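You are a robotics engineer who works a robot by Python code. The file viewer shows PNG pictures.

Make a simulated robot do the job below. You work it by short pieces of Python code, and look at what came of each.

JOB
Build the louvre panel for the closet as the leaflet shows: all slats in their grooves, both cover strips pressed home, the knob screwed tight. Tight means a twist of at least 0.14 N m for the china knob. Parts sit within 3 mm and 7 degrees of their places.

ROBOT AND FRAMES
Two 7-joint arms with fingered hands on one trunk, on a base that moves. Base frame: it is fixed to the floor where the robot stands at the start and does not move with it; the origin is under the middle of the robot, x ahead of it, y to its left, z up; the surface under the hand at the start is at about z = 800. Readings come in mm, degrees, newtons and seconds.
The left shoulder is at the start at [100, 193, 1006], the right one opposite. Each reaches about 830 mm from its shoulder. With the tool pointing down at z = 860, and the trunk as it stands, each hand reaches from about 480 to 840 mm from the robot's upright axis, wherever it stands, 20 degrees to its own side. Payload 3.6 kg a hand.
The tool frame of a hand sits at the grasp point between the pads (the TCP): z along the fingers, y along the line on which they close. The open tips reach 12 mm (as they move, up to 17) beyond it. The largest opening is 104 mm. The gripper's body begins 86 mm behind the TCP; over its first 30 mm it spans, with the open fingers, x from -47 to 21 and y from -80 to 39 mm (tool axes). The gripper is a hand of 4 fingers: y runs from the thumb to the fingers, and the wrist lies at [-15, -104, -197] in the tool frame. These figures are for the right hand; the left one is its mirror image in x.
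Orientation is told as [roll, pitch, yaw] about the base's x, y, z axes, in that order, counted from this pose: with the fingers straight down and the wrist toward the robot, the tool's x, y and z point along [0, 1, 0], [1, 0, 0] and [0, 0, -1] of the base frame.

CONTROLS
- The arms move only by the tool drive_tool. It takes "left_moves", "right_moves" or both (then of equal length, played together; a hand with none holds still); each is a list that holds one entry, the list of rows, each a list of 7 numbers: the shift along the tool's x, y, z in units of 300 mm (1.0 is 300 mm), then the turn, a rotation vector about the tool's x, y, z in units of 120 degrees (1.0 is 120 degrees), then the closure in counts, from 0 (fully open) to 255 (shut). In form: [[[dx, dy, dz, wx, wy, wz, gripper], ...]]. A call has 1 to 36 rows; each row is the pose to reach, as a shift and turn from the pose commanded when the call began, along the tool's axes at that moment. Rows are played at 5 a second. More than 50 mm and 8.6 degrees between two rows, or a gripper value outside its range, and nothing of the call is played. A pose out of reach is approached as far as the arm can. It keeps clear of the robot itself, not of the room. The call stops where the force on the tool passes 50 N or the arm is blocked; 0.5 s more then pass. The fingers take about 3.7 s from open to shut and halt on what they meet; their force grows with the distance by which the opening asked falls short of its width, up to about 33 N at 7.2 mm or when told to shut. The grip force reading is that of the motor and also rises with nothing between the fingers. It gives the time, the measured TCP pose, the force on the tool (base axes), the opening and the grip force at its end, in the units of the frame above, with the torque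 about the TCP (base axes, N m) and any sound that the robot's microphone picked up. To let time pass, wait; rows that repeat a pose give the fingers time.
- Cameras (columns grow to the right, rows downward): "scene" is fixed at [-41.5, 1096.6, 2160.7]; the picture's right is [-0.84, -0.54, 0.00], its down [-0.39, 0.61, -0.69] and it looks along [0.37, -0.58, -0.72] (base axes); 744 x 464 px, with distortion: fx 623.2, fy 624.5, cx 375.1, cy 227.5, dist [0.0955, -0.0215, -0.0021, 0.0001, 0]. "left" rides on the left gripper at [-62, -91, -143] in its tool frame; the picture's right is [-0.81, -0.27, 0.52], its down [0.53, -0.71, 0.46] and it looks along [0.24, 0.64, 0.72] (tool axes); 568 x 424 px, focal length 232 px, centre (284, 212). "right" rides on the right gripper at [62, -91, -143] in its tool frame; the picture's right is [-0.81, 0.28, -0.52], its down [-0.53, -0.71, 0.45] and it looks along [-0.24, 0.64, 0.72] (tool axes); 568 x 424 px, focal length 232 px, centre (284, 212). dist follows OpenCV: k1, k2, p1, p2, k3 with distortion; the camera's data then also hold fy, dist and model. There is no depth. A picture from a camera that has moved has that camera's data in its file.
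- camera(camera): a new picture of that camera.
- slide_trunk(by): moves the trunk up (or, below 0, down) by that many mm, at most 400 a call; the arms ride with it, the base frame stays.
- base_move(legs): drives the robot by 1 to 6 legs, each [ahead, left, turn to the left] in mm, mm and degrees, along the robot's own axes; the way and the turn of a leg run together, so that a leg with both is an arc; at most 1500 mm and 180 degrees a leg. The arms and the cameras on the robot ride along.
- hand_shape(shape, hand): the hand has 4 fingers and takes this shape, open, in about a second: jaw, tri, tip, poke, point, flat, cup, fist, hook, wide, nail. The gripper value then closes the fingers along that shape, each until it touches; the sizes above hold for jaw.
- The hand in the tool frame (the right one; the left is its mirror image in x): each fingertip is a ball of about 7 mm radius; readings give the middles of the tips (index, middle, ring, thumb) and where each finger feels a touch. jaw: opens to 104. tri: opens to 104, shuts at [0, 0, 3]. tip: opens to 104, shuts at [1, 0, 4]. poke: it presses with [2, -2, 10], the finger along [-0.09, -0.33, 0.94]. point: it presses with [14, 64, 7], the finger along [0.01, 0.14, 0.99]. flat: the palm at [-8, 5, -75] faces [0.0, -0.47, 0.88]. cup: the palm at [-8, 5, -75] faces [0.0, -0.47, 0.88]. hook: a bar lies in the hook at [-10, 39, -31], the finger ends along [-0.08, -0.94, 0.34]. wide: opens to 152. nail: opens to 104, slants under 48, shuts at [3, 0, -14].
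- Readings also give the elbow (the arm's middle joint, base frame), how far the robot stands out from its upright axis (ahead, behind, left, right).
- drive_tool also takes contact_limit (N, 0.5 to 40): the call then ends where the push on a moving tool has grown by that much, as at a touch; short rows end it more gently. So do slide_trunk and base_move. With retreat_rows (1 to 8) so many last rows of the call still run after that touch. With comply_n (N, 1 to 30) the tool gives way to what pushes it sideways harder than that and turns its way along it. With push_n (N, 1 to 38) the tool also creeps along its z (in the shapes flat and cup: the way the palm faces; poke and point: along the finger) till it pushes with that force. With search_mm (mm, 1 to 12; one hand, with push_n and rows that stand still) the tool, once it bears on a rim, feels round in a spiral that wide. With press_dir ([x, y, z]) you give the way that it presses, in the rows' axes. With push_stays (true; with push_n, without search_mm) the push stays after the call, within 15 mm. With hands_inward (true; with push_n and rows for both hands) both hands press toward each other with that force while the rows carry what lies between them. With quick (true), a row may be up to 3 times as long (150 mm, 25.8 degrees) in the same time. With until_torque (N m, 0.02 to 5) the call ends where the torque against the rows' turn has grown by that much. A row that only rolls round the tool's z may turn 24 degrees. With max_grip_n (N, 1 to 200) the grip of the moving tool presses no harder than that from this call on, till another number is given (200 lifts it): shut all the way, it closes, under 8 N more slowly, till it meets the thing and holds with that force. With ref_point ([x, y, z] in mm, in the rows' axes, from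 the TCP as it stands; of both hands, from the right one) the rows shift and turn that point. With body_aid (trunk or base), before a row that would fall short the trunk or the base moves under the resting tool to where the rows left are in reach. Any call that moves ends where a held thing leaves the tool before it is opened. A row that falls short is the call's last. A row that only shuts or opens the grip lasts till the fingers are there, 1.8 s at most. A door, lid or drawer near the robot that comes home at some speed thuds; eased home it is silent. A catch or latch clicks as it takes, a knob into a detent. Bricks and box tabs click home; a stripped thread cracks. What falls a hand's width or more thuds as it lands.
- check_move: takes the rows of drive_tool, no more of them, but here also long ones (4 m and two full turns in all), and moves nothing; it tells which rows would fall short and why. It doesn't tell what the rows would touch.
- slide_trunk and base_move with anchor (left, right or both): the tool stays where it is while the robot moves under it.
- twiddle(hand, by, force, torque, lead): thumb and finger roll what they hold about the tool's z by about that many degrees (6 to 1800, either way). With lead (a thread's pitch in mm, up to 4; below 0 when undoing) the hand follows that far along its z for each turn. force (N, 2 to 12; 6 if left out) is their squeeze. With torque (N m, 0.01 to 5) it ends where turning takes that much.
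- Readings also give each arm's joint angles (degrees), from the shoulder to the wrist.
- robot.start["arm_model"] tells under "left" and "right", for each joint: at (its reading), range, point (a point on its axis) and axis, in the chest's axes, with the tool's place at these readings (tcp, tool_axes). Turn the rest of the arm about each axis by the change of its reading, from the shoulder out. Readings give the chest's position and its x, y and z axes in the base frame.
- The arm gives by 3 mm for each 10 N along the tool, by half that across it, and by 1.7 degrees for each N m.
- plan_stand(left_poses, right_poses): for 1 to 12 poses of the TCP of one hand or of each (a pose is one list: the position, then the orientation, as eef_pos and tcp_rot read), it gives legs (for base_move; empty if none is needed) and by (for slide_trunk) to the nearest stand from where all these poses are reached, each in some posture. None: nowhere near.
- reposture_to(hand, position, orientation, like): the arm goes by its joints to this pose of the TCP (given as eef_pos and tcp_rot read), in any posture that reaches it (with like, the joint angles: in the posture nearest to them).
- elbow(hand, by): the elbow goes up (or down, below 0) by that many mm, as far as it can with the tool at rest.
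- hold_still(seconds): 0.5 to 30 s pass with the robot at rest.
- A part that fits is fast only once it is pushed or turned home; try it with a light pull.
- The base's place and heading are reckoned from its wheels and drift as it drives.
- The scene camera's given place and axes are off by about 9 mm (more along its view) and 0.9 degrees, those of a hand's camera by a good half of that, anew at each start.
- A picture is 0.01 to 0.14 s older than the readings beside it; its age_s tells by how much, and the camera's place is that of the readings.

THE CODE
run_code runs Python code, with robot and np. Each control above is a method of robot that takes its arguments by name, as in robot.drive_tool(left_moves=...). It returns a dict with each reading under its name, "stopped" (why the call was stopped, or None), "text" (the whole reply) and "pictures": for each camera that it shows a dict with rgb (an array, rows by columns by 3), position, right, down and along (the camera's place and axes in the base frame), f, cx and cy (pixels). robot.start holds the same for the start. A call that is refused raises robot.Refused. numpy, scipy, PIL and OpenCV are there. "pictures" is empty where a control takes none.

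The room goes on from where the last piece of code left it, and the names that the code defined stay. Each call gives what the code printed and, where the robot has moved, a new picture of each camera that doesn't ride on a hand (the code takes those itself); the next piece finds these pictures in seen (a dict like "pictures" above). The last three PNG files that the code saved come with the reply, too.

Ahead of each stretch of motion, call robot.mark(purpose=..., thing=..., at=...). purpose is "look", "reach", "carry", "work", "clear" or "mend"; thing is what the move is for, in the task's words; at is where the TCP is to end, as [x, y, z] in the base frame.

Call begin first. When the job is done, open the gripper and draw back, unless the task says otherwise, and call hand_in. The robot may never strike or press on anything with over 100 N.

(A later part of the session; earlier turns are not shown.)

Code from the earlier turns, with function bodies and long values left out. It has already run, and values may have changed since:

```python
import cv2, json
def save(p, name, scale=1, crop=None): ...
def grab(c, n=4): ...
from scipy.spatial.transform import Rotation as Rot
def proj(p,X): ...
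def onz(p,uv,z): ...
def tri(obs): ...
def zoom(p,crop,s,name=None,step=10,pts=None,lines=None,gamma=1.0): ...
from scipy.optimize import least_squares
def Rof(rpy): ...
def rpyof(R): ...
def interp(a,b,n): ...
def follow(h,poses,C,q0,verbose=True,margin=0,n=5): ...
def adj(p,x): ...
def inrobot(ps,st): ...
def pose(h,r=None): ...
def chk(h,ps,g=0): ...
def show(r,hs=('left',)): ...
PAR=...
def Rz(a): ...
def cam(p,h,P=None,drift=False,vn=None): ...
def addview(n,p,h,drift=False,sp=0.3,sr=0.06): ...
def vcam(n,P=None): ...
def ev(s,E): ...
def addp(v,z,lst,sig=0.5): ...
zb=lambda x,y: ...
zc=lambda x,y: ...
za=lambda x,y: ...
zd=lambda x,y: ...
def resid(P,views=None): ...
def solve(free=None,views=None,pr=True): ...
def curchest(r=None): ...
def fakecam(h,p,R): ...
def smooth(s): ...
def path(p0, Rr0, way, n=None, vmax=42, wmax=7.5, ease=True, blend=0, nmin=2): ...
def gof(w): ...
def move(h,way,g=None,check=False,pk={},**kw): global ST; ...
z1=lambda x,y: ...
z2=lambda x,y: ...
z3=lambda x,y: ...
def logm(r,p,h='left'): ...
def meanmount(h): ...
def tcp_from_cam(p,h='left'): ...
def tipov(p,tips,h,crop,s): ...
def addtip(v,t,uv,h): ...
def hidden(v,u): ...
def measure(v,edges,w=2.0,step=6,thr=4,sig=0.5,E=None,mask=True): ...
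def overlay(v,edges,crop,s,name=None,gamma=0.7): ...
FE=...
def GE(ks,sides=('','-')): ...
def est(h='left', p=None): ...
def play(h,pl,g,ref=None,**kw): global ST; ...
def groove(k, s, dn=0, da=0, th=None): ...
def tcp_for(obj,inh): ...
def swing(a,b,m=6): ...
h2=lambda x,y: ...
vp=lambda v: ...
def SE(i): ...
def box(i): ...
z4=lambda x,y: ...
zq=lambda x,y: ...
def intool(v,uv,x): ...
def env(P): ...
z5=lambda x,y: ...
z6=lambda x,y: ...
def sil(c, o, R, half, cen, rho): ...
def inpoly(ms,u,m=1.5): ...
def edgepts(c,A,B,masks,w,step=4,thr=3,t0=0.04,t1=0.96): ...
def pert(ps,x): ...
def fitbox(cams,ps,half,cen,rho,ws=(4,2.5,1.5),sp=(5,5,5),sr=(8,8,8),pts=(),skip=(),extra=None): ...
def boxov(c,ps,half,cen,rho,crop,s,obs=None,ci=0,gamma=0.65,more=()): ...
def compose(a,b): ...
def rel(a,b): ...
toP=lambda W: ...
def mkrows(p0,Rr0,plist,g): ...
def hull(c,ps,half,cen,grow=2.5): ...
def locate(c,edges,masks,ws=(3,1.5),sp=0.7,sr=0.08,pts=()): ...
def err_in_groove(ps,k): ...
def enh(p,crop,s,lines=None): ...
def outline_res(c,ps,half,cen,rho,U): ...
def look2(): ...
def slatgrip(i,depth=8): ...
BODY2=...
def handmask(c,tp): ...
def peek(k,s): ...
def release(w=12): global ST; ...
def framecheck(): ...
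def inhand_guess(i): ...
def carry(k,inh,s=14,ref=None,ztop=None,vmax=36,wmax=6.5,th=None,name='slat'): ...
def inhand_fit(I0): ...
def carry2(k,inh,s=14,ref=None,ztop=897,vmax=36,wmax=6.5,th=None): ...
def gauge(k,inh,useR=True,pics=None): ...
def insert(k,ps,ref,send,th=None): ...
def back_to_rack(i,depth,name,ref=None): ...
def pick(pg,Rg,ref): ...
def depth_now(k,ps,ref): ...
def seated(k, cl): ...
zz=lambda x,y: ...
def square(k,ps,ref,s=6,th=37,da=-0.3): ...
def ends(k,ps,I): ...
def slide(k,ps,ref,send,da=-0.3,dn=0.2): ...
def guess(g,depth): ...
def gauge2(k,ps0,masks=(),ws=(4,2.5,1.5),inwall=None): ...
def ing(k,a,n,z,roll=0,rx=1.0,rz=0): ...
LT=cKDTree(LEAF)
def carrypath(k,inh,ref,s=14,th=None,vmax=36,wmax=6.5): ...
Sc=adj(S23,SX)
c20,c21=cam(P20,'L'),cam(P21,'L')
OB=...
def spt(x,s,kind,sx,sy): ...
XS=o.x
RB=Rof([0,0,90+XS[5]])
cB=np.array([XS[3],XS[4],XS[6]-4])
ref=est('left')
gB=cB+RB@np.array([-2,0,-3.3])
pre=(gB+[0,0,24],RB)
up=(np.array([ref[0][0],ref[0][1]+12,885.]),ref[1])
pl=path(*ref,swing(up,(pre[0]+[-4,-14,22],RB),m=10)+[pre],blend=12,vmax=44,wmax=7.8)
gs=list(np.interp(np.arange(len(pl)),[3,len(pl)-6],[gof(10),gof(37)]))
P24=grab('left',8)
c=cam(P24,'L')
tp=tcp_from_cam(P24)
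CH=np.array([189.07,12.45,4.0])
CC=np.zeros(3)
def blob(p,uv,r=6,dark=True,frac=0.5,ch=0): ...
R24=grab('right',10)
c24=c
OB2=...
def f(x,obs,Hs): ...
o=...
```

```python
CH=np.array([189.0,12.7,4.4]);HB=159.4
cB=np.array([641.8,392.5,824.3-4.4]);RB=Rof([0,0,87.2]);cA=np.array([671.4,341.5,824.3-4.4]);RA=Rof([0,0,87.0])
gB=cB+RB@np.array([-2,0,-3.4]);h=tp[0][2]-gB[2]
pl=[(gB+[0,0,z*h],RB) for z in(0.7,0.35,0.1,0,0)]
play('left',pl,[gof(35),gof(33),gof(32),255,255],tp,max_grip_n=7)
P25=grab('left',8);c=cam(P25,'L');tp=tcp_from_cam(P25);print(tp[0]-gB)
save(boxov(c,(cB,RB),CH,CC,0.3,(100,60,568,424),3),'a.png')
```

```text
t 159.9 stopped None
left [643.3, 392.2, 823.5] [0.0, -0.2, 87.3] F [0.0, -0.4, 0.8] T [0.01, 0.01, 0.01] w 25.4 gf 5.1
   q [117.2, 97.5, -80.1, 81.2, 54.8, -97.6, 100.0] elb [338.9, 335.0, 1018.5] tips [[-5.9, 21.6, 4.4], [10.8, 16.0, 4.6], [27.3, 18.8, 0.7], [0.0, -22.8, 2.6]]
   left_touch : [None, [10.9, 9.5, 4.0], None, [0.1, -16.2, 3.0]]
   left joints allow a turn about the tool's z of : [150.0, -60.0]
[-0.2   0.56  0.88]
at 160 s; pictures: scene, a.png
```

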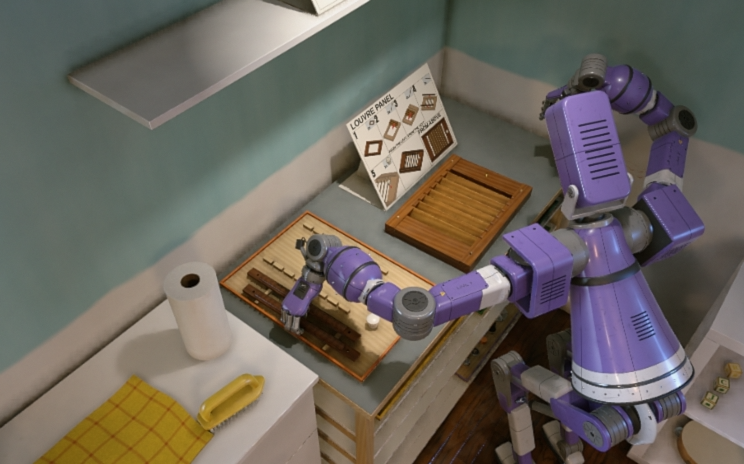

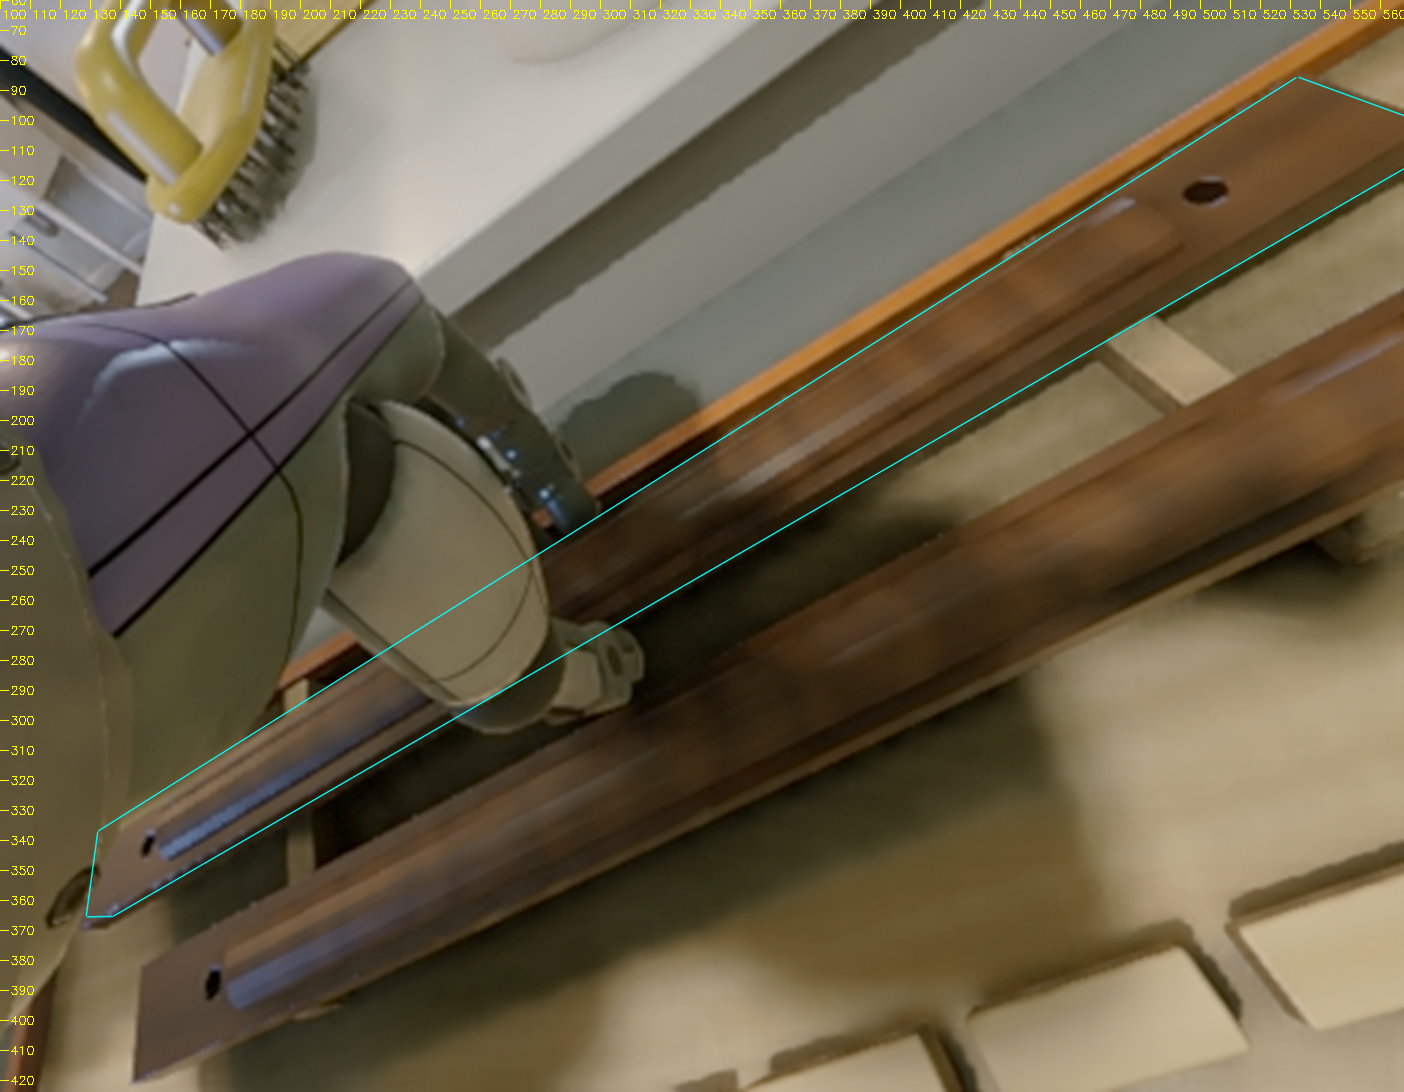

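```python
ST=robot.drive_tool(left_moves=[[[0,0,0,0,0,0,255]]],max_grip_n=11);show(ST)
P26=grab('left',8);c=cam(P26,'L');tp=tcp_from_cam(P26)
save(boxov(c,(cB,RB),CH,CC,0.3,(100,60,568,424),3),'a.png')
```

```text
t 160.6 stopped None
left [643.5, 392.0, 823.5] [-0.1, -0.2, 87.3] F [1.2, 0.9, 0.5] T [0.06, 0.0, -0.02] w 20.9 gf 11.4
   q [117.2, 97.5, -80.1, 81.2, 54.8, -97.6, 100.0] elb [338.9, 335.0, 1018.5] tips [[-5.4, 17.4, 3.6], [11.6, 16.7, 4.1], [26.9, 17.1, -0.3], [-0.4, -19.1, 3.2]]
   left_mean force : [-0.24, -0.1, -0.21]
   left_touch : [[-6.6, 12.4, 3.2], [10.6, 11.4, 4.0], [26.5, 11.3, 0.2], [-0.6, -13.9, 2.9]]
   right_mean force : [-0.01, -0.24, 0.19]
   left joints allow a turn about the tool's z of : [150.0, -60.0]
at 161 s; pictures: scene, a.png
```

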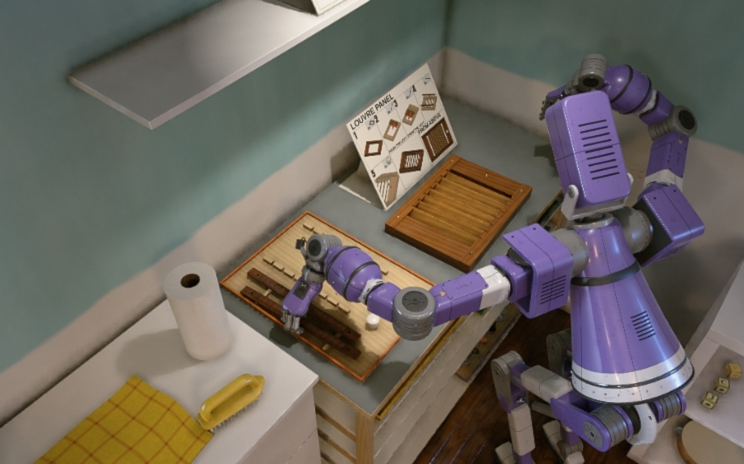

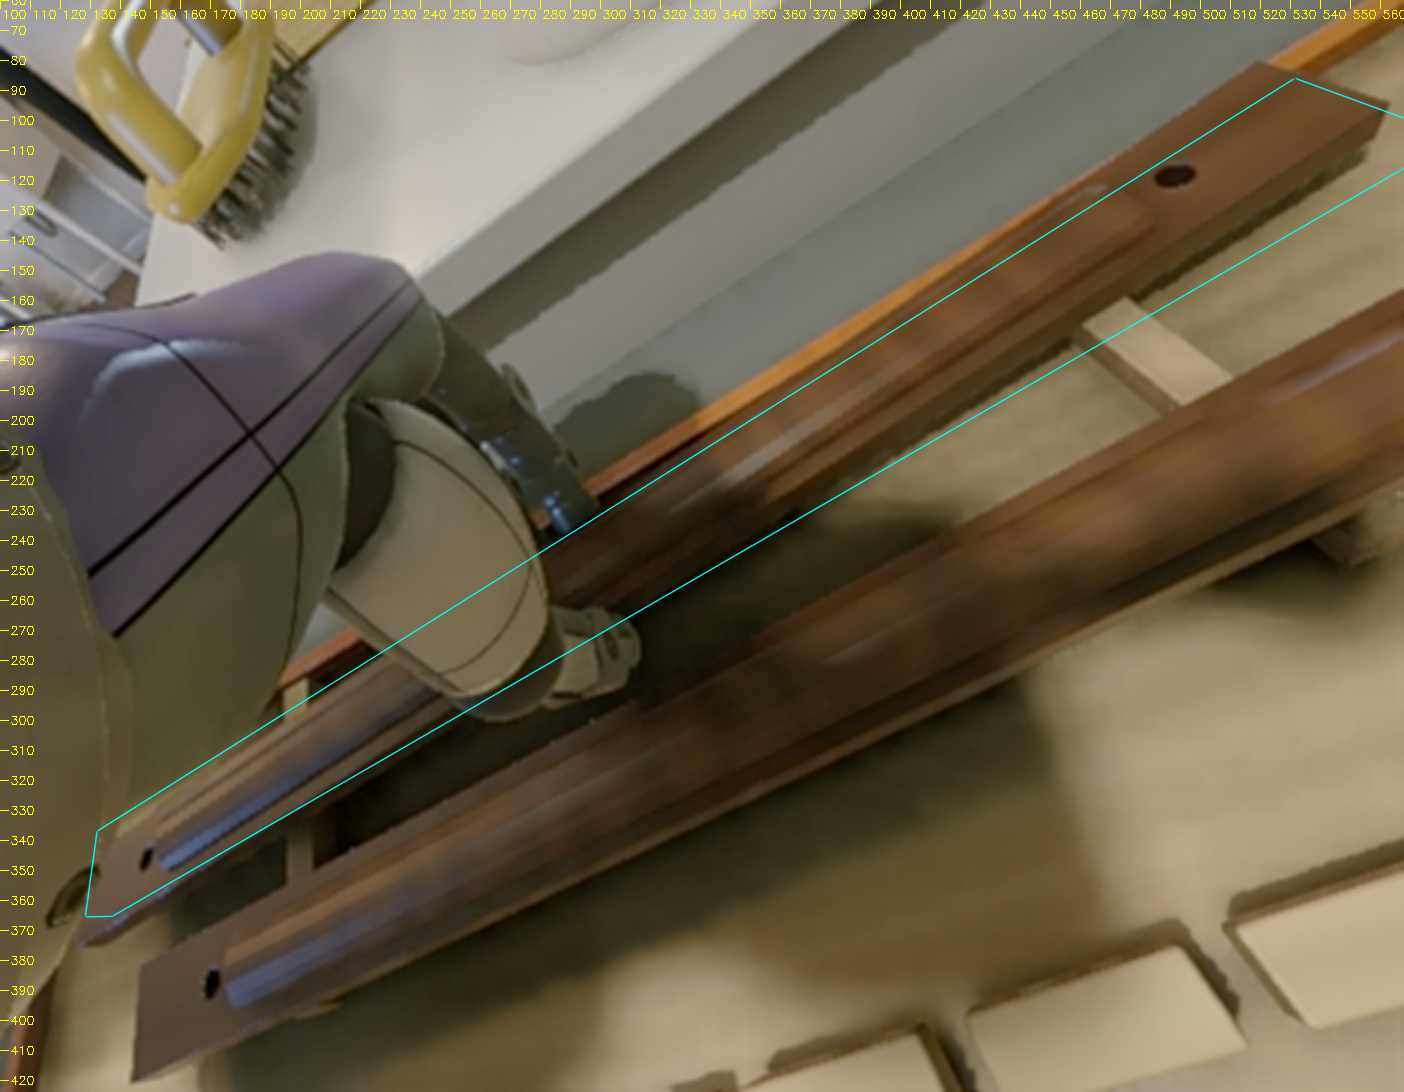

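```python
def holes(ps): return [ps[0]+ps[1]@np.array([sx*HB,0,-CH[2]]) for sx in(-1,1)]
def findhole(c,uv,r,win=14):
    g=cv2.GaussianBlur(c['rgb'][...,0].astype(np.float32),(0,0),r/4.)/ (cv2.medianBlur(c['rgb'][...,0],2*int(r)+1)+8.)
    x0,y0=int(uv[0])-win,int(uv[1])-win;sub=g[y0:y0+2*win,x0:x0+2*win];j,i=np.unravel_index(np.argmin(sub),sub.shape)
    return blob(c,(x0+i+.5,y0+j+.5),r)[0]
u0=findhole(c,(492,118),11,6);u1=findhole(c,(149,346),5,4);print(u0,u1)
H0,H1=onz(c,u0,824.3),onz(c,u1,824.3);print(H0,H1,np.linalg.norm(H0-H1)/2)
def fromholes(c,u0,u1):
    z=824.3
    for i in range(5):
        H0,H1=onz(c,u0,z),onz(c,u1,z);z=c['position'][2]-(c['position'][2]-z)*HB/(np.linalg.norm(H0-H1)/2)
    d=H1-H0;return (H0+H1)/2-[0,0,CH[2]],Rof([0,0,np.degrees(np.arctan2(d[1],d[0]))-90])
sB=fromholes(c,u0,u1);IB=rel(tp,sB);print(sB[0],IB[0],Rot.from_matrix(IB[1]).as_rotvec(degrees=True))
F=env(PAR)['F']
def seat(side,h,flip=False): return F(side*PAR['Ad'],0,CH[2]+h),Rof([0,0,PAR['fa']-(180 if flip else 0)])
end=tcp_for(seat(1,16),IB);ref=est('left',P26)
st=(ref[0]+[0,0,9],ref[1]);top=(ref[0]+[-3,-5,56],ref[1]);pre=(end[0]+[-6,6,20],end[1])
sw=swing(top,pre,m=12);sw=[(p+np.array([-60*np.sin(np.pi*s**1.6),0,0]),R) for (p,R),s in zip(sw,np.linspace(0,1,13))]
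pl=[(ref[0]+[0,0,3],ref[1]),st]+path(*st,sw+[end],blend=14,vmax=36,wmax=6.5)
SP=np.array([[x,y,4] for x in np.linspace(-189,189,21) for y in(-12,12)])
HP=np.array([[x,y,z] for x in(-24,47) for y,z in((20,4),(50,-20),(66,-45),(66,-70),(50,-100))])
for q in pl:
    X=compose(q,IB)[0]+SP@compose(q,IB)[1].T
    print(q[0].round(),rpyof(q[1]).round(),'leaf',LT.query(X)[0].min().round(),LT.query(q[0]+HP@q[1].T)[0].min().round(),'ymax',X[:,1].max().round(),'zmin',X[:,2].min().round())
```

```text
[491.47 118.74] [148.97 346.25]
[802.45 392.19 824.3 ] [480.88 393.92 824.3 ] 160.78800540731933
[642.12 392.23 821.17] [ 1.69 -0.66  3.06] [ 0.15  0.01 -2.49]
[644. 392. 827.] [-0. -0. 87.] leaf 478.0 510.0 ymax 405.0 zmin 820.0
[644. 392. 833.] [-0. -0. 87.] leaf 478.0 510.0 ymax 405.0 zmin 826.0
[643. 391. 842.] [-0. -0. 87.] leaf 478.0 510.0 ymax 404.0 zmin 835.0
[642. 390. 860.] [-0. -0. 87.] leaf 477.0 510.0 ymax 402.0 zmin 853.0
[640. 380. 879.] [-0. -0. 86.] leaf 466.0 501.0 ymax 396.0 zmin 872.0
[635. 345. 880.] [-0. -0. 81.] leaf 420.0 464.0 ymax 379.0 zmin 873.0
[629. 309. 880.] [-0. -0. 75.] leaf 367.0 427.0 ymax 361.0 zmin 873.0
[621. 274. 880.] [-0. -0. 70.] leaf 314.0 390.0 ymax 342.0 zmin 873.0
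[613. 238. 880.] [-0. -0. 65.] leaf 261.0 354.0 ymax 323.0 zmin 873.0
[603. 203. 881.] [-0. -0. 59.] leaf 208.0 319.0 ymax 304.0 zmin 874.0
[594. 168. 881.] [-0. -0. 54.] leaf 157.0 285.0 ymax 283.0 zmin 874.0
[584. 134. 881.] [-0. -0. 49.] leaf 108.0 252.0 ymax 262.0 zmin 874.0
[576.  98. 881.] [-0. -0. 43.] leaf 65.0 221.0 ymax 240.0 zmin 874.0
[568.  63. 881.] [-0. -0. 38.] leaf 39.0 193.0 ymax 216.0 zmin 874.0
[563.  27. 881.] [-0. -0. 32.] leaf 42.0 167.0 ymax 190.0 zmin 874.0
[560.  -9. 881.] [-0. -0. 27.] leaf 54.0 146.0 ymax 163.0 zmin 874.0
[560. -45. 882.] [-0. -0. 22.] leaf 64.0 123.0 ymax 134.0 zmin 874.0
[564. -80. 882.] [-0. -0. 16.] leaf 72.0 110.0 ymax 104.0 zmin 875.0
[ 571. -115.  882.] [-0. -0. 11.] leaf 78.0 101.0 ymax 73.0 zmin 875.0
[ 582. -150.  882.] [-0. -0.  5.] leaf 81.0 91.0 ymax 40.0 zmin 875.0
[ 595. -184.  882.] [-0. -0.  0.] leaf 82.0 79.0 ymax 7.0 zmin 875.0
[ 605. -208.  881.] [-0. -0. -3.] leaf 81.0 69.0 ymax -17.0 zmin 874.0
[ 611. -218.  871.] [-0. -0. -4.] leaf 73.0 58.0 ymax -27.0 zmin 864.0
[ 614. -220.  862.] [-0. -0. -4.] leaf 67.0 52.0 ymax -29.0 zmin 855.0
at 161 s; pictures: none, as the robot has not moved
```

```python
end=tcp_for(seat(1,18),IB);pre=(end[0]+[-6,6,19],end[1])
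sw=swing(top,pre,m=12);sw=[(p+np.array([-62*np.sin(np.pi*s**1.45),0,0]),R) for (p,R),s in zip(sw,np.linspace(0,1,13))]
pl=[(ref[0]+[0,0,3],ref[1]),st]+path(*st,sw+[end],blend=14,vmax=36,wmax=6.5)
robot.mark(purpose='carry',thing='first cover strip',at=tcp_for(seat(1,4),IB)[0].tolist())
play('left',pl,255,ref);print(end[0],rpyof(end[1]))
pl_,cl,cr=look2();tp=tcp_from_cam(pl_);ps0=compose(tp,IB)
DW=lambda sd:[(F(sd*PAR['Ad'],sb*PAR['Bd'],0),F(sd*PAR['Ad'],sb*PAR['Bd'],8)) for sb in(-1,1)]
save(boxov(cl,ps0,CH,CC,0.3,(100,60,568,424),3,more=DW(1)),'a.png')
save(boxov(cr,ps0,CH,CC,0.3,(0,20,220,150),6,more=DW(1)),'b.png')
```

```text
t 166.0 stopped None
left [612.4, -220.4, 863.6] [0.1, 0.1, -4.5] F [-0.2, 0.4, -0.2] T [0.0, -0.02, -0.03] w 22.4 gf 10.2
   q [136.6, 41.6, -93.0, 102.9, 60.6, -90.2, 87.5] elb [494.1, 91.4, 1053.7] tips [[-6.1, 17.6, 2.7], [11.6, 16.7, 4.1], [26.9, 17.1, -0.3], [-0.4, -19.1, 3.2]]
   left_touch : [[-5.7, 12.7, 2.6], [11.1, 12.2, 4.3], [26.6, 11.4, 1.0], [-0.4, -14.6, 3.8]]
   left joints allow a turn about the tool's z of : [160.0, -110.0]
[ 613.77 -220.46  864.23] [-0.   -0.15 -4.3 ]
at 166 s; pictures: scene, a.png, b.png
```

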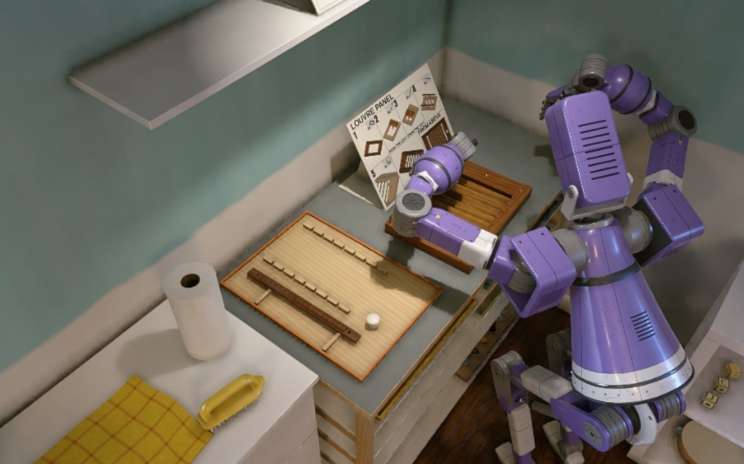

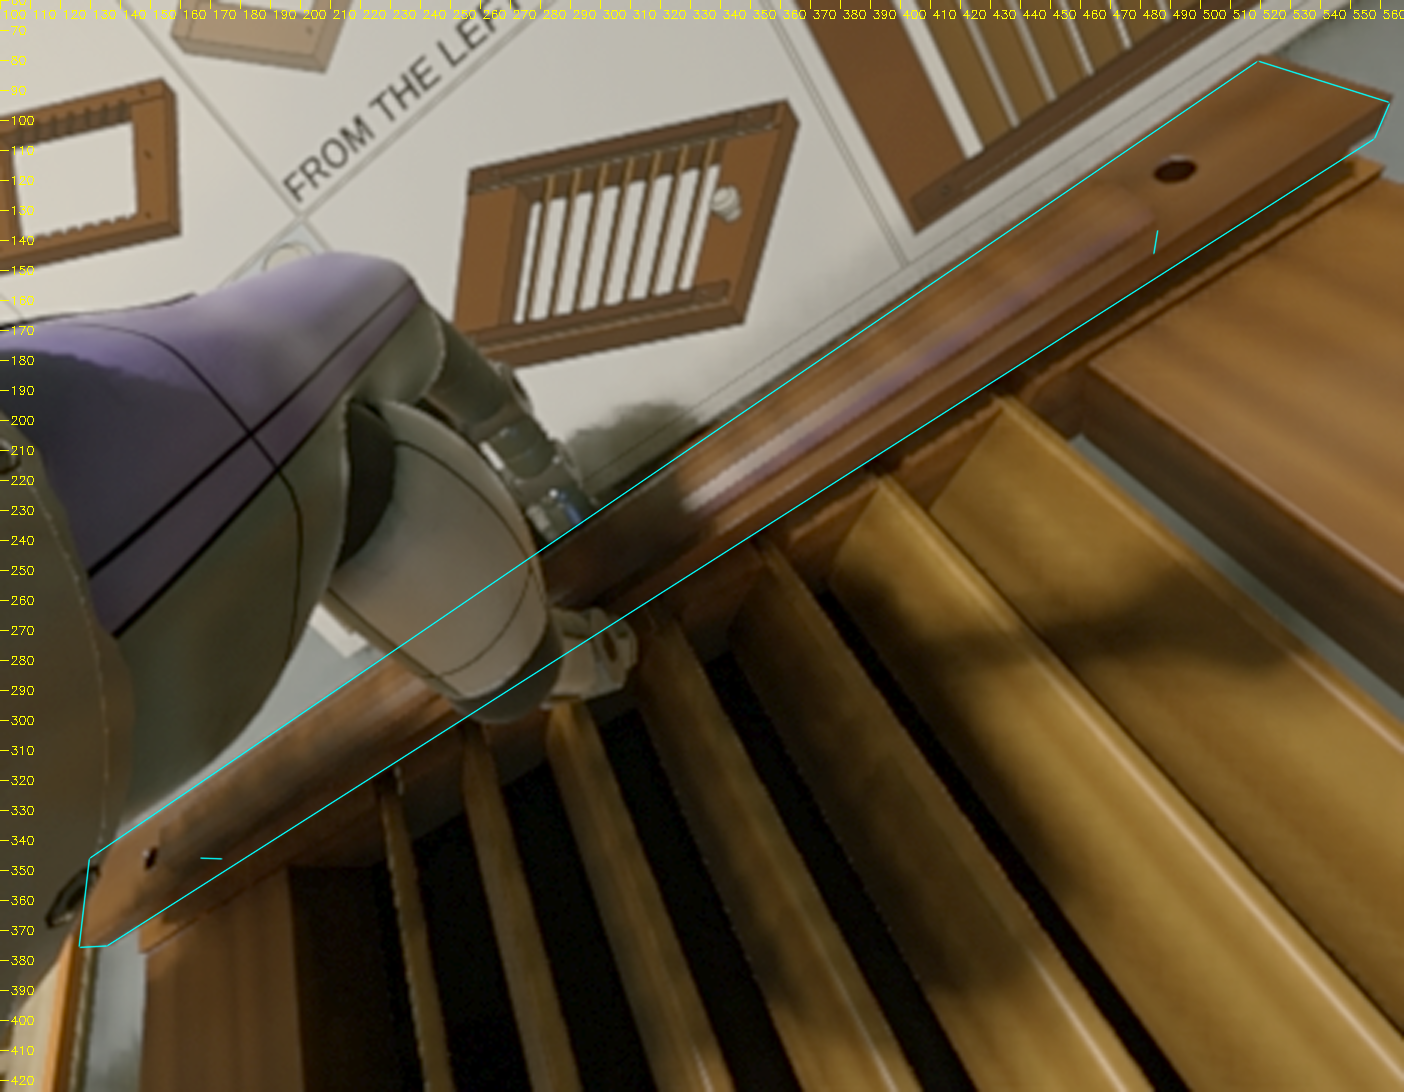

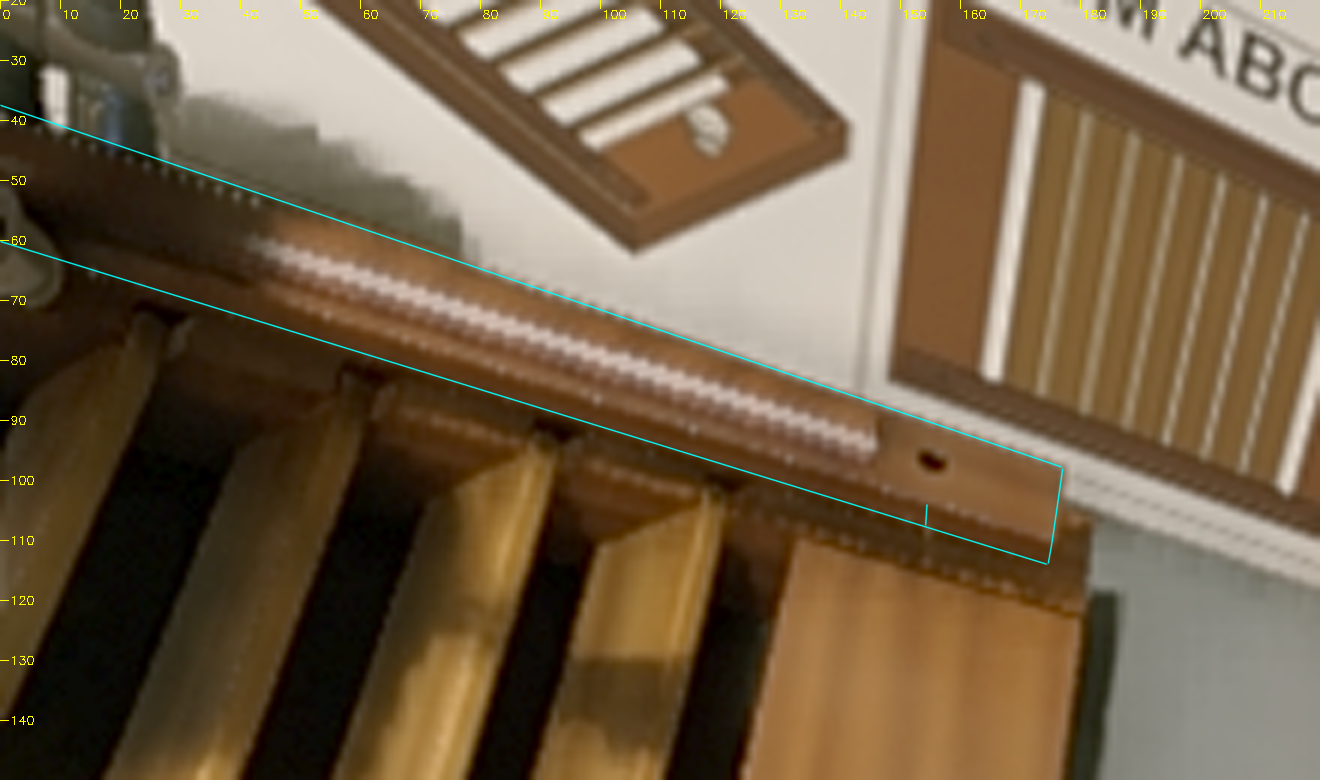

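```python
print(FE); print(BODY2)
P27=(pl_,cl,cr)
save(np.hstack([enh(cl,(120,320,200,400),9),enh(cl,(480,70,560,150),9)]),'a.png')
cr24=dict(vcam('R2'));cr24['rgb']=R24['rgb']
save(np.hstack([enh(cr24,(140,90,170,120),20,[(proj(cr24,A),proj(cr24,B)) for A,B in DW(1)]),enh(cr24,(110,250,140,280),20,[(proj(cr24,A),proj(cr24,B)) for A,B in DW(-1)])]),'b.png')
```

```text
[('F(Ao,-Bo)', 'F(Ao,Bo)'), ('F(-Ao,-Bo)', 'F(-Ao,Bo)'), ('F(Ai,-Bo)', 'F(Ao,-Bo)'), ('F(-Ai,-Bo)', 'F(-Ao,-Bo)'), ('F(Ai,Bo)', 'F(Ao,Bo)'), ('F(-Ai,Bo)', 'F(-Ao,Bo)'), ('F(Ai,-Bo,-1)', 'F(-Ai,-Bo,-1)'), ('F(Ai,Bo,-1)', 'F(-Ai,Bo,-1)'), ('F(Ai,-Bi,-1)', 'F(-Ai,-Bi,-1)'), ('F(Ai,Bi,-1)', 'F(-Ai,Bi,-1)')]
[[0, 140], [80, 170], [205, 138], [240, 142], [250, 165], [279, 190], [302, 228], [303, 250], [311, 262], [310, 275], [285, 284], [266, 291], [245, 282], [208, 258], [196, 286], [160, 324], [138, 338], [130, 380], [100, 424], [0, 424]]
at 166 s; pictures: a.png, b.png
```

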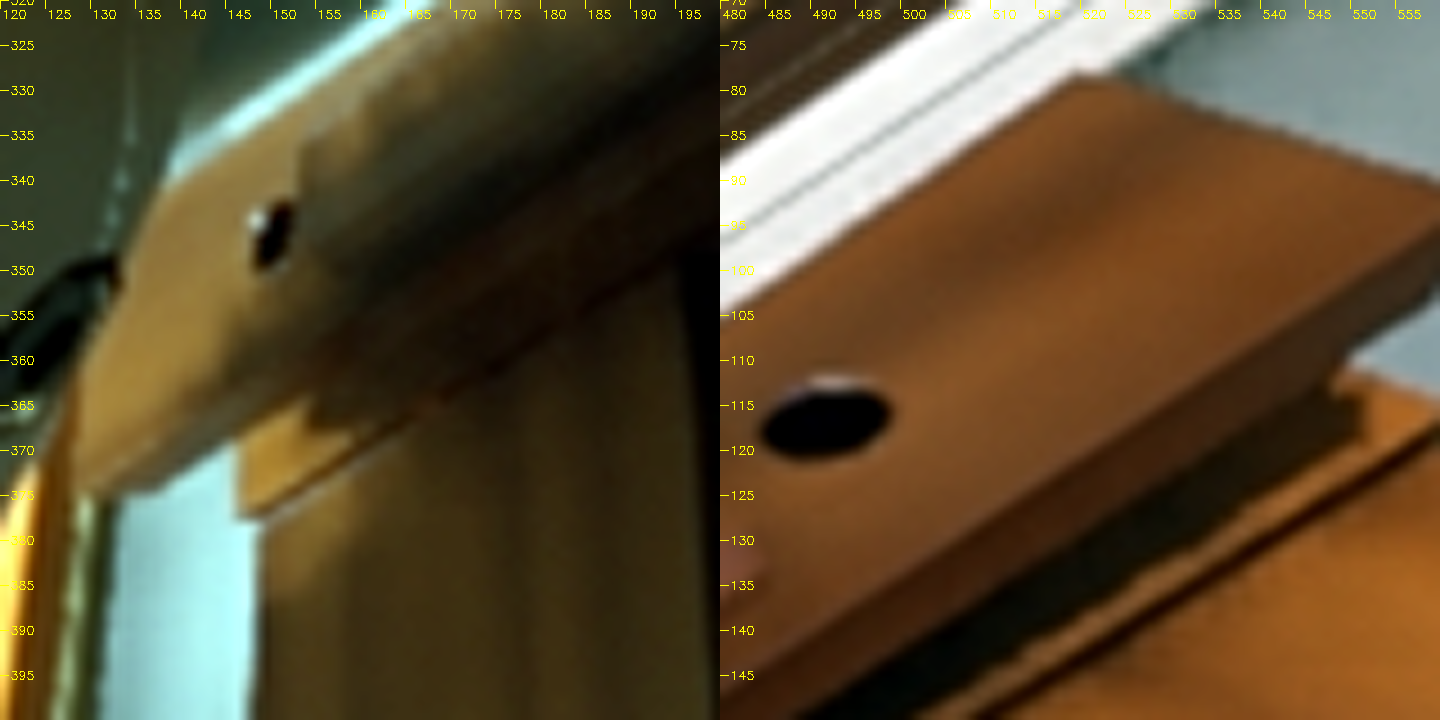

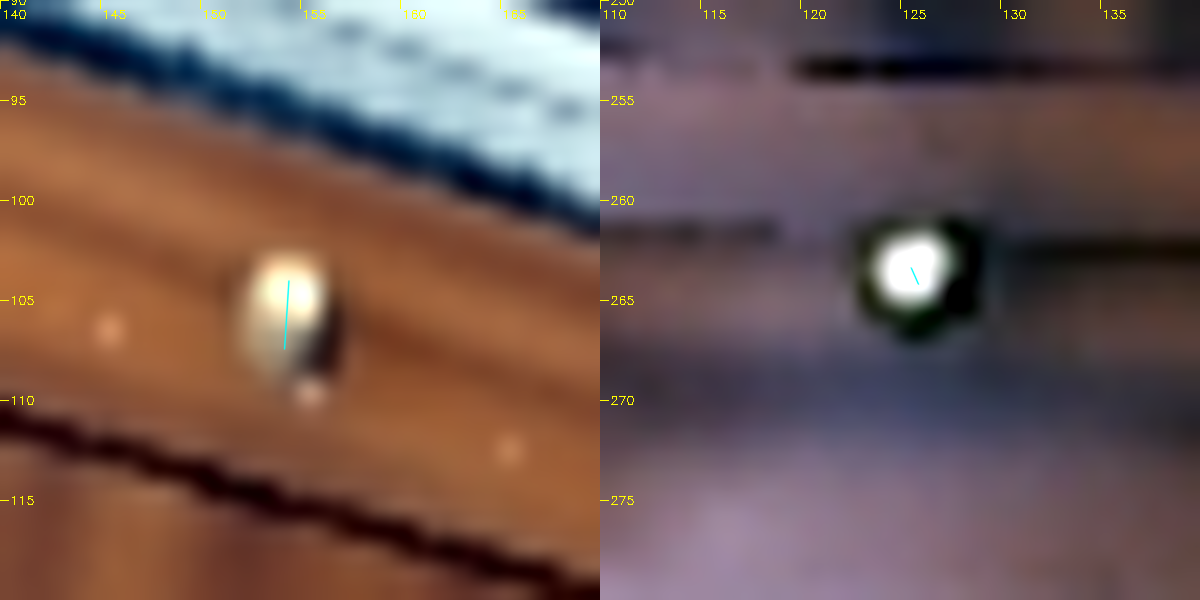

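```python
BODY3=[[0,140],[80,170],[205,138],[240,142],[250,165],[279,190],[302,228],[303,250],[314,264],[314,284],[304,295],[282,298],[264,305],[243,295],[206,262],[196,286],[160,324],[138,340],[128,364],[120,385],[100,424],[0,424]]
def inF(X): return Rz(PAR['fa']).T@(np.array(X)-F(0,0,0))
def stripgauge(side,I,pics=None,flip=False,edges=None,fpts=(),sp=(0.8,1.0,0.8),useR=True):
    pl_,cl,cr=pics or look2();tp=tcp_from_cam(pl_);ps0=compose(tp,I)
    cl2,segs=locate(cl,edges or FE,[BODY3,hull(cl,ps0,CH,CC,2)],sp=0.9,sr=0.07,pts=fpts)
    tp=(tp[0]+cl2['position']-cl['position'],tp[1]);ps0=compose(tp,I);h0=holes(ps0)
    u0=findhole(cl2,proj(cl2,h0[0]),11,8);u1=findhole(cl2,proj(cl2,h0[1]),5,3)+[-0.4,-0.2]
    jr=1 if flip else 0
    ur=findhole(cr,proj(cr,h0[jr]),5,4) if useR else None
    pts=[(0,(-HB,0,-CH[2]),u0)]*3+[(0,(HB,0,-CH[2]),u1)]*2+([(1,((2*jr-1)*HB,0,-CH[2]),ur)]*5 if useR else [])
    ps,x,sd,obs=fitbox([(cl2,[BODY3]),(cr,[[[-5,-5],[45,-5],[45,430],[-5,430]]])],ps0,CH,CC,0.3,ws=(2.5,1.5),sp=sp,sr=(2,3,3),pts=pts)
    print('u',u0,u1,ur,'res',[np.round(proj(c_,h_)-u_,2) for c_,h_,u_ in[(cl2,holes(ps)[0],u0),(cl2,holes(ps)[1],u1)]+([(cr,holes(ps)[jr],ur)] if useR else [])],'sd',sd)
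    for sx in(-1,1):
        hb=inF(ps[0]+ps[1]@np.array([sx*HB,0,CH[2]]));print('  hole',('left ' if hb[1]>0 else 'right'),hb-[side*PAR['Ad'],np.sign(hb[1])*PAR['Bd'],0])
    i2=rel(tp,ps);print('in hand',i2[0],Rot.from_matrix(i2[1]).as_rotvec(degrees=True))
    save(boxov(cl2,ps,CH,CC,0.3,(100,60,568,424),3,obs,0,more=segs),'a.png')
    return ps,tp,i2,cl2,cr
STE=[('F(Ai,-Bo,0)','F(Ai,-Bi,0)'),('F(Ai,Bo,0)','F(Ai,Bi,0)')]
r=stripgauge(1,IB,P27)
r=stripgauge(1,IB,P27,fpts=[('F(Ai,Bo,0)',(146.3,377.9))],edges=FE+STE)
cl2=r[3];segs=[(F(110.1,-199.3,0),F(110.1,199.3,0)),(F(110.1,-199.3,-1),F(110.1,-132,-1)),(F(110.1,199.3,0),F(144,199.3,0)),(F(110.1,-199.3,0),F(144,-199.3,0)),(F(110.1,199.3,-1),F(0,199.3,-1)),(F(110.1,-199.3,-1),F(0,-199.3,-1))]
ln=[(proj(cl2,A),proj(cl2,B)) for A,B in segs]+[(proj(cl2,A),proj(cl2,B)) for k,A,B in sil(cl2,*r[0],CH,CC,0.3)]
save(np.hstack([enh(cl,(120,320,200,400),9,ln),enh(cl,(488,70,568,150),9,ln)]),'b.png')
```

```text
cam fix [-0.02 -0.62  1.78  0.03 -0.02 -0.01] n 191 med 0.12
u [491.6  117.19] [150.29 346.15] [155.24  96.94] res [array([0.46, 0.43]), array([ 0.01, -0.09]), array([ 0.4 , -0.87])] sd [0.17 0.1  0.14 0.98 0.07 0.05]
  hole right [-1.75 -1.06 18.96]
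  hole left  [-0.94 -1.04 18.48]
in hand [ 1.31 -0.56  3.26] [ 0.72 -0.25 -2.5 ]
  cam fix [-0.93 -0.63  1.69  0.05  0.01 -0.1 ] n 222 med 0.09
u [491.6  117.19] [150.29 346.15] [155.24  96.94] res [array([ 0.56, -0.08]), array([-0.02,  0.08]), array([ 0.17, -0.49])] sd [0.18 0.1  0.12 0.74 0.06 0.05]
  hole right [-3.08 -0.93 19.62]
  hole left  [-1.48 -0.91 18.22]
in hand [ 1.49 -0.65  2.96] [-0.03 -0.4  -2.36]
at 166 s; pictures: a.png, b.png
```

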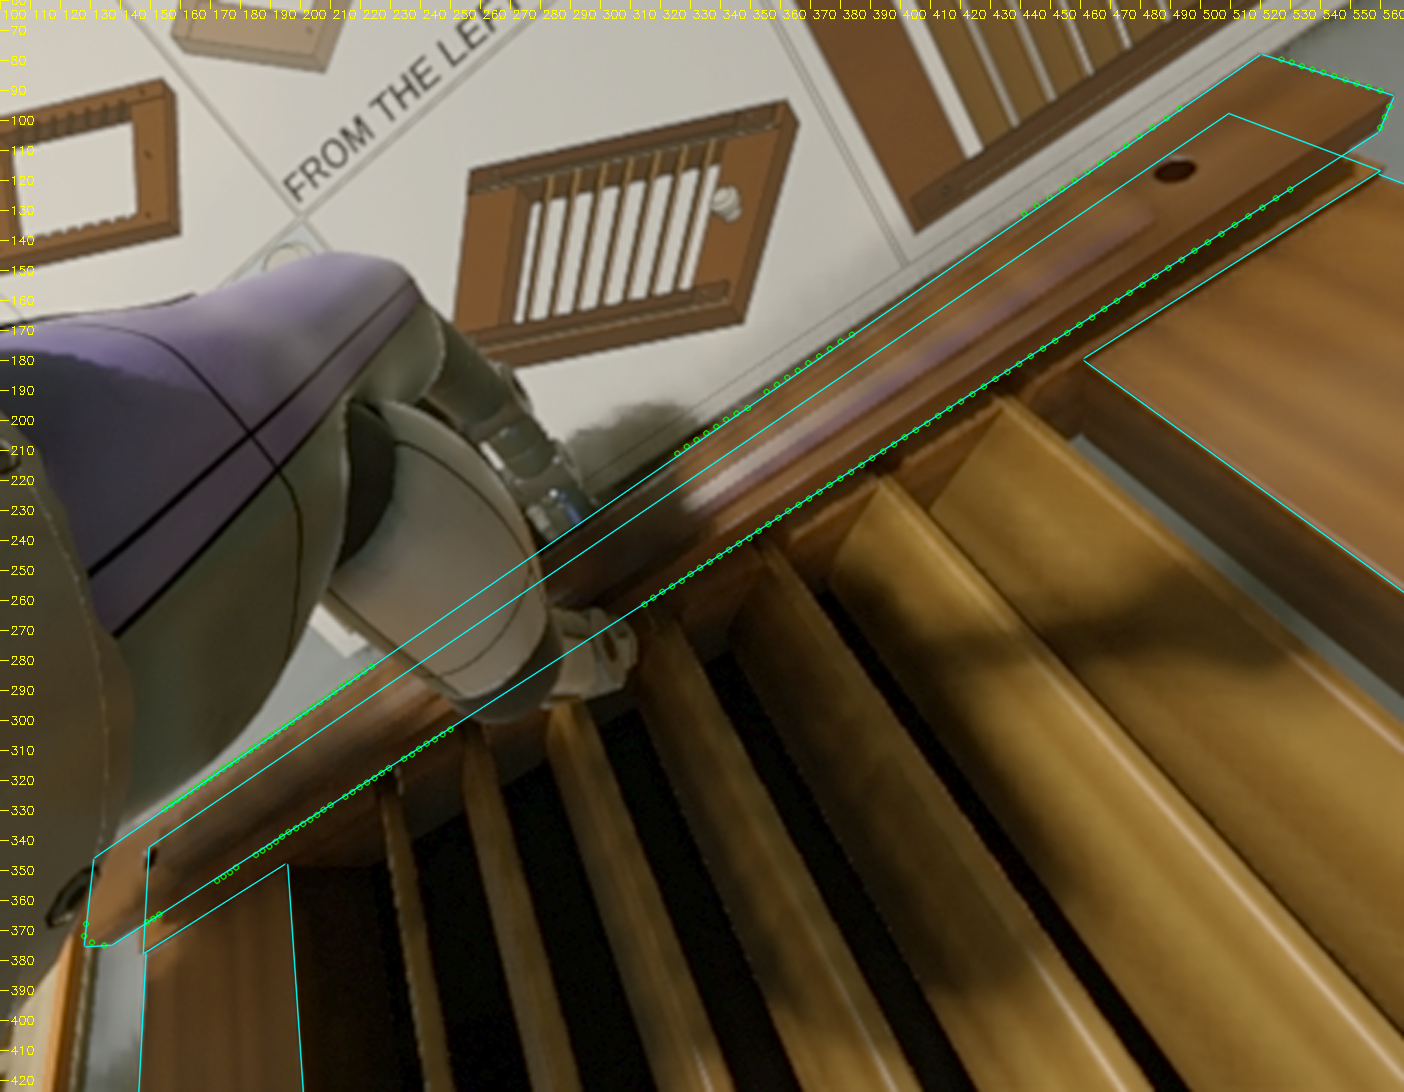

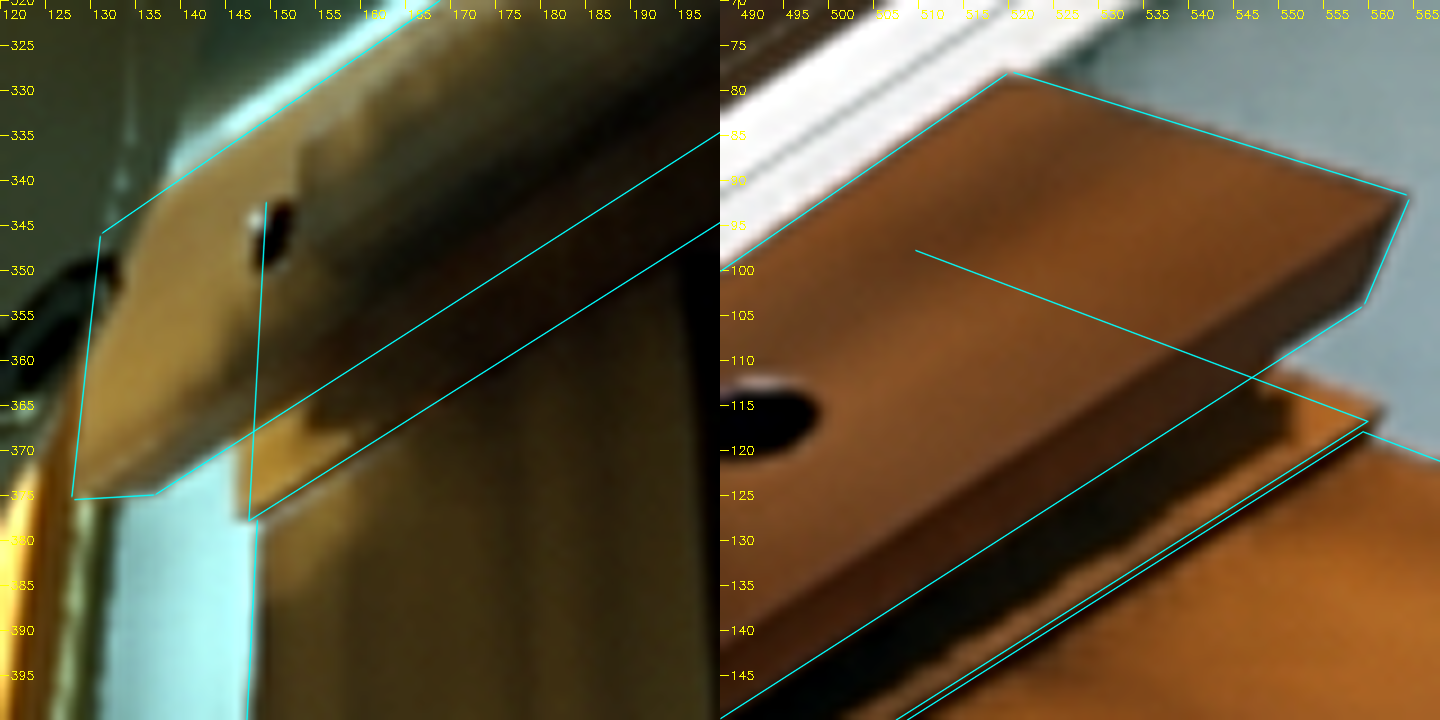

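```python
FE=[tuple(s.replace(',-1)',',-2)') for s in e) for e in FE]
r=stripgauge(1,IB,P27)
r=stripgauge(1,IB,P27,fpts=[('F(Ai,Bo,0)',(146.3,377.9)),('F(Ai,-Bo,0)',(561.9,115.8))]*2)
r2=stripgauge(1,IB,P27,fpts=[('F(Ai,Bo,0)',(146.3,377.9)),('F(Ai,-Bo,0)',(561.9,115.8))]*2,useR=False)
cl2=r[3]
X,res=tri([(cl2,(491.6,116.9)),(cr,(155.24,96.8))]);print(inF(X)-[PAR['Ad'],-PAR['Bd'],8.8],res)
segs=[(F(110.1,-199.3,0),F(110.1,199.3,0)),(F(110.1,-199.3,-2),F(110.1,-132,-2)),(F(110.1,199.3,0),F(144,199.3,0)),(F(110.1,-199.3,0),F(144,-199.3,0)),(F(110.1,199.3,-2),F(0,199.3,-2)),(F(110.1,-199.3,-2),F(0,-199.3,-2))]
ln=[(proj(cl2,A),proj(cl2,B)) for A,B in segs]+[(proj(cl2,A),proj(cl2,B)) for k,A,B in sil(cl2,*r[0],CH,CC,0.3)]
save(np.hstack([enh(cl,(120,320,200,400),9,ln),enh(cl,(488,70,568,150),9,ln)]),'b.png')
ln=[(proj(cr,A),proj(cr,B)) for A,B in segs]+[(proj(cr,A),proj(cr,B)) for k,A,B in sil(cr,*r[0],CH,CC,0.3)]
save(enh(cr,(110,75,195,135),14,ln),'c.png')
```

```text
cam fix [-0.02 -0.61  0.78  0.03 -0.01 -0.01] n 193 med 0.1
u [491.6  117.19] [150.29 346.15] [155.24  96.94] res [array([ 0.55, -0.01]), array([ 0.02, -0.03]), array([ 0.25, -0.62])] sd [0.17 0.1  0.13 0.82 0.06 0.05]
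  hole right [-1.92 -0.92 18.51]
  hole left  [-0.98 -0.91 17.35]
in hand [ 1.44 -0.67  3.05] [ 0.77 -0.37 -2.47]
  cam fix [-0.46 -0.61  0.72  0.03  0.01 -0.01] n 190 med 0.11
u [491.6  117.19] [150.29 346.15] [155.24  96.94] res [array([ 0.6 , -0.12]), array([-0.02,  0.1 ]), array([ 0.11, -0.41])] sd [0.18 0.1  0.13 0.72 0.06 0.05]
  hole right [-2.41 -0.81 18.69]
  hole left  [-1.35 -0.8  17.21]
in hand [ 1.56 -0.74  2.97] [-0.23 -0.41 -2.46]
  cam fix [-0.46 -0.61  0.72  0.03  0.01 -0.01] n 190 med 0.11
u [491.6  117.19] [150.29 346.15] None res [array([ 0.49, -0.16]), array([-0.03,  0.12])] sd [0.28 0.1  0.13 0.68 0.09 0.06]
  hole right [-2.42 -0.72 18.81]
  hole left  [-1.33 -0.71 17.16]
in hand [ 1.65 -0.74  2.94] [-0.21 -0.44 -2.45]
[-2.21 -0.74 18.34] [array([0.2, 0.5]), array([ 0.1, -0.2])]
at 166 s; pictures: a.png, b.png, c.png
```

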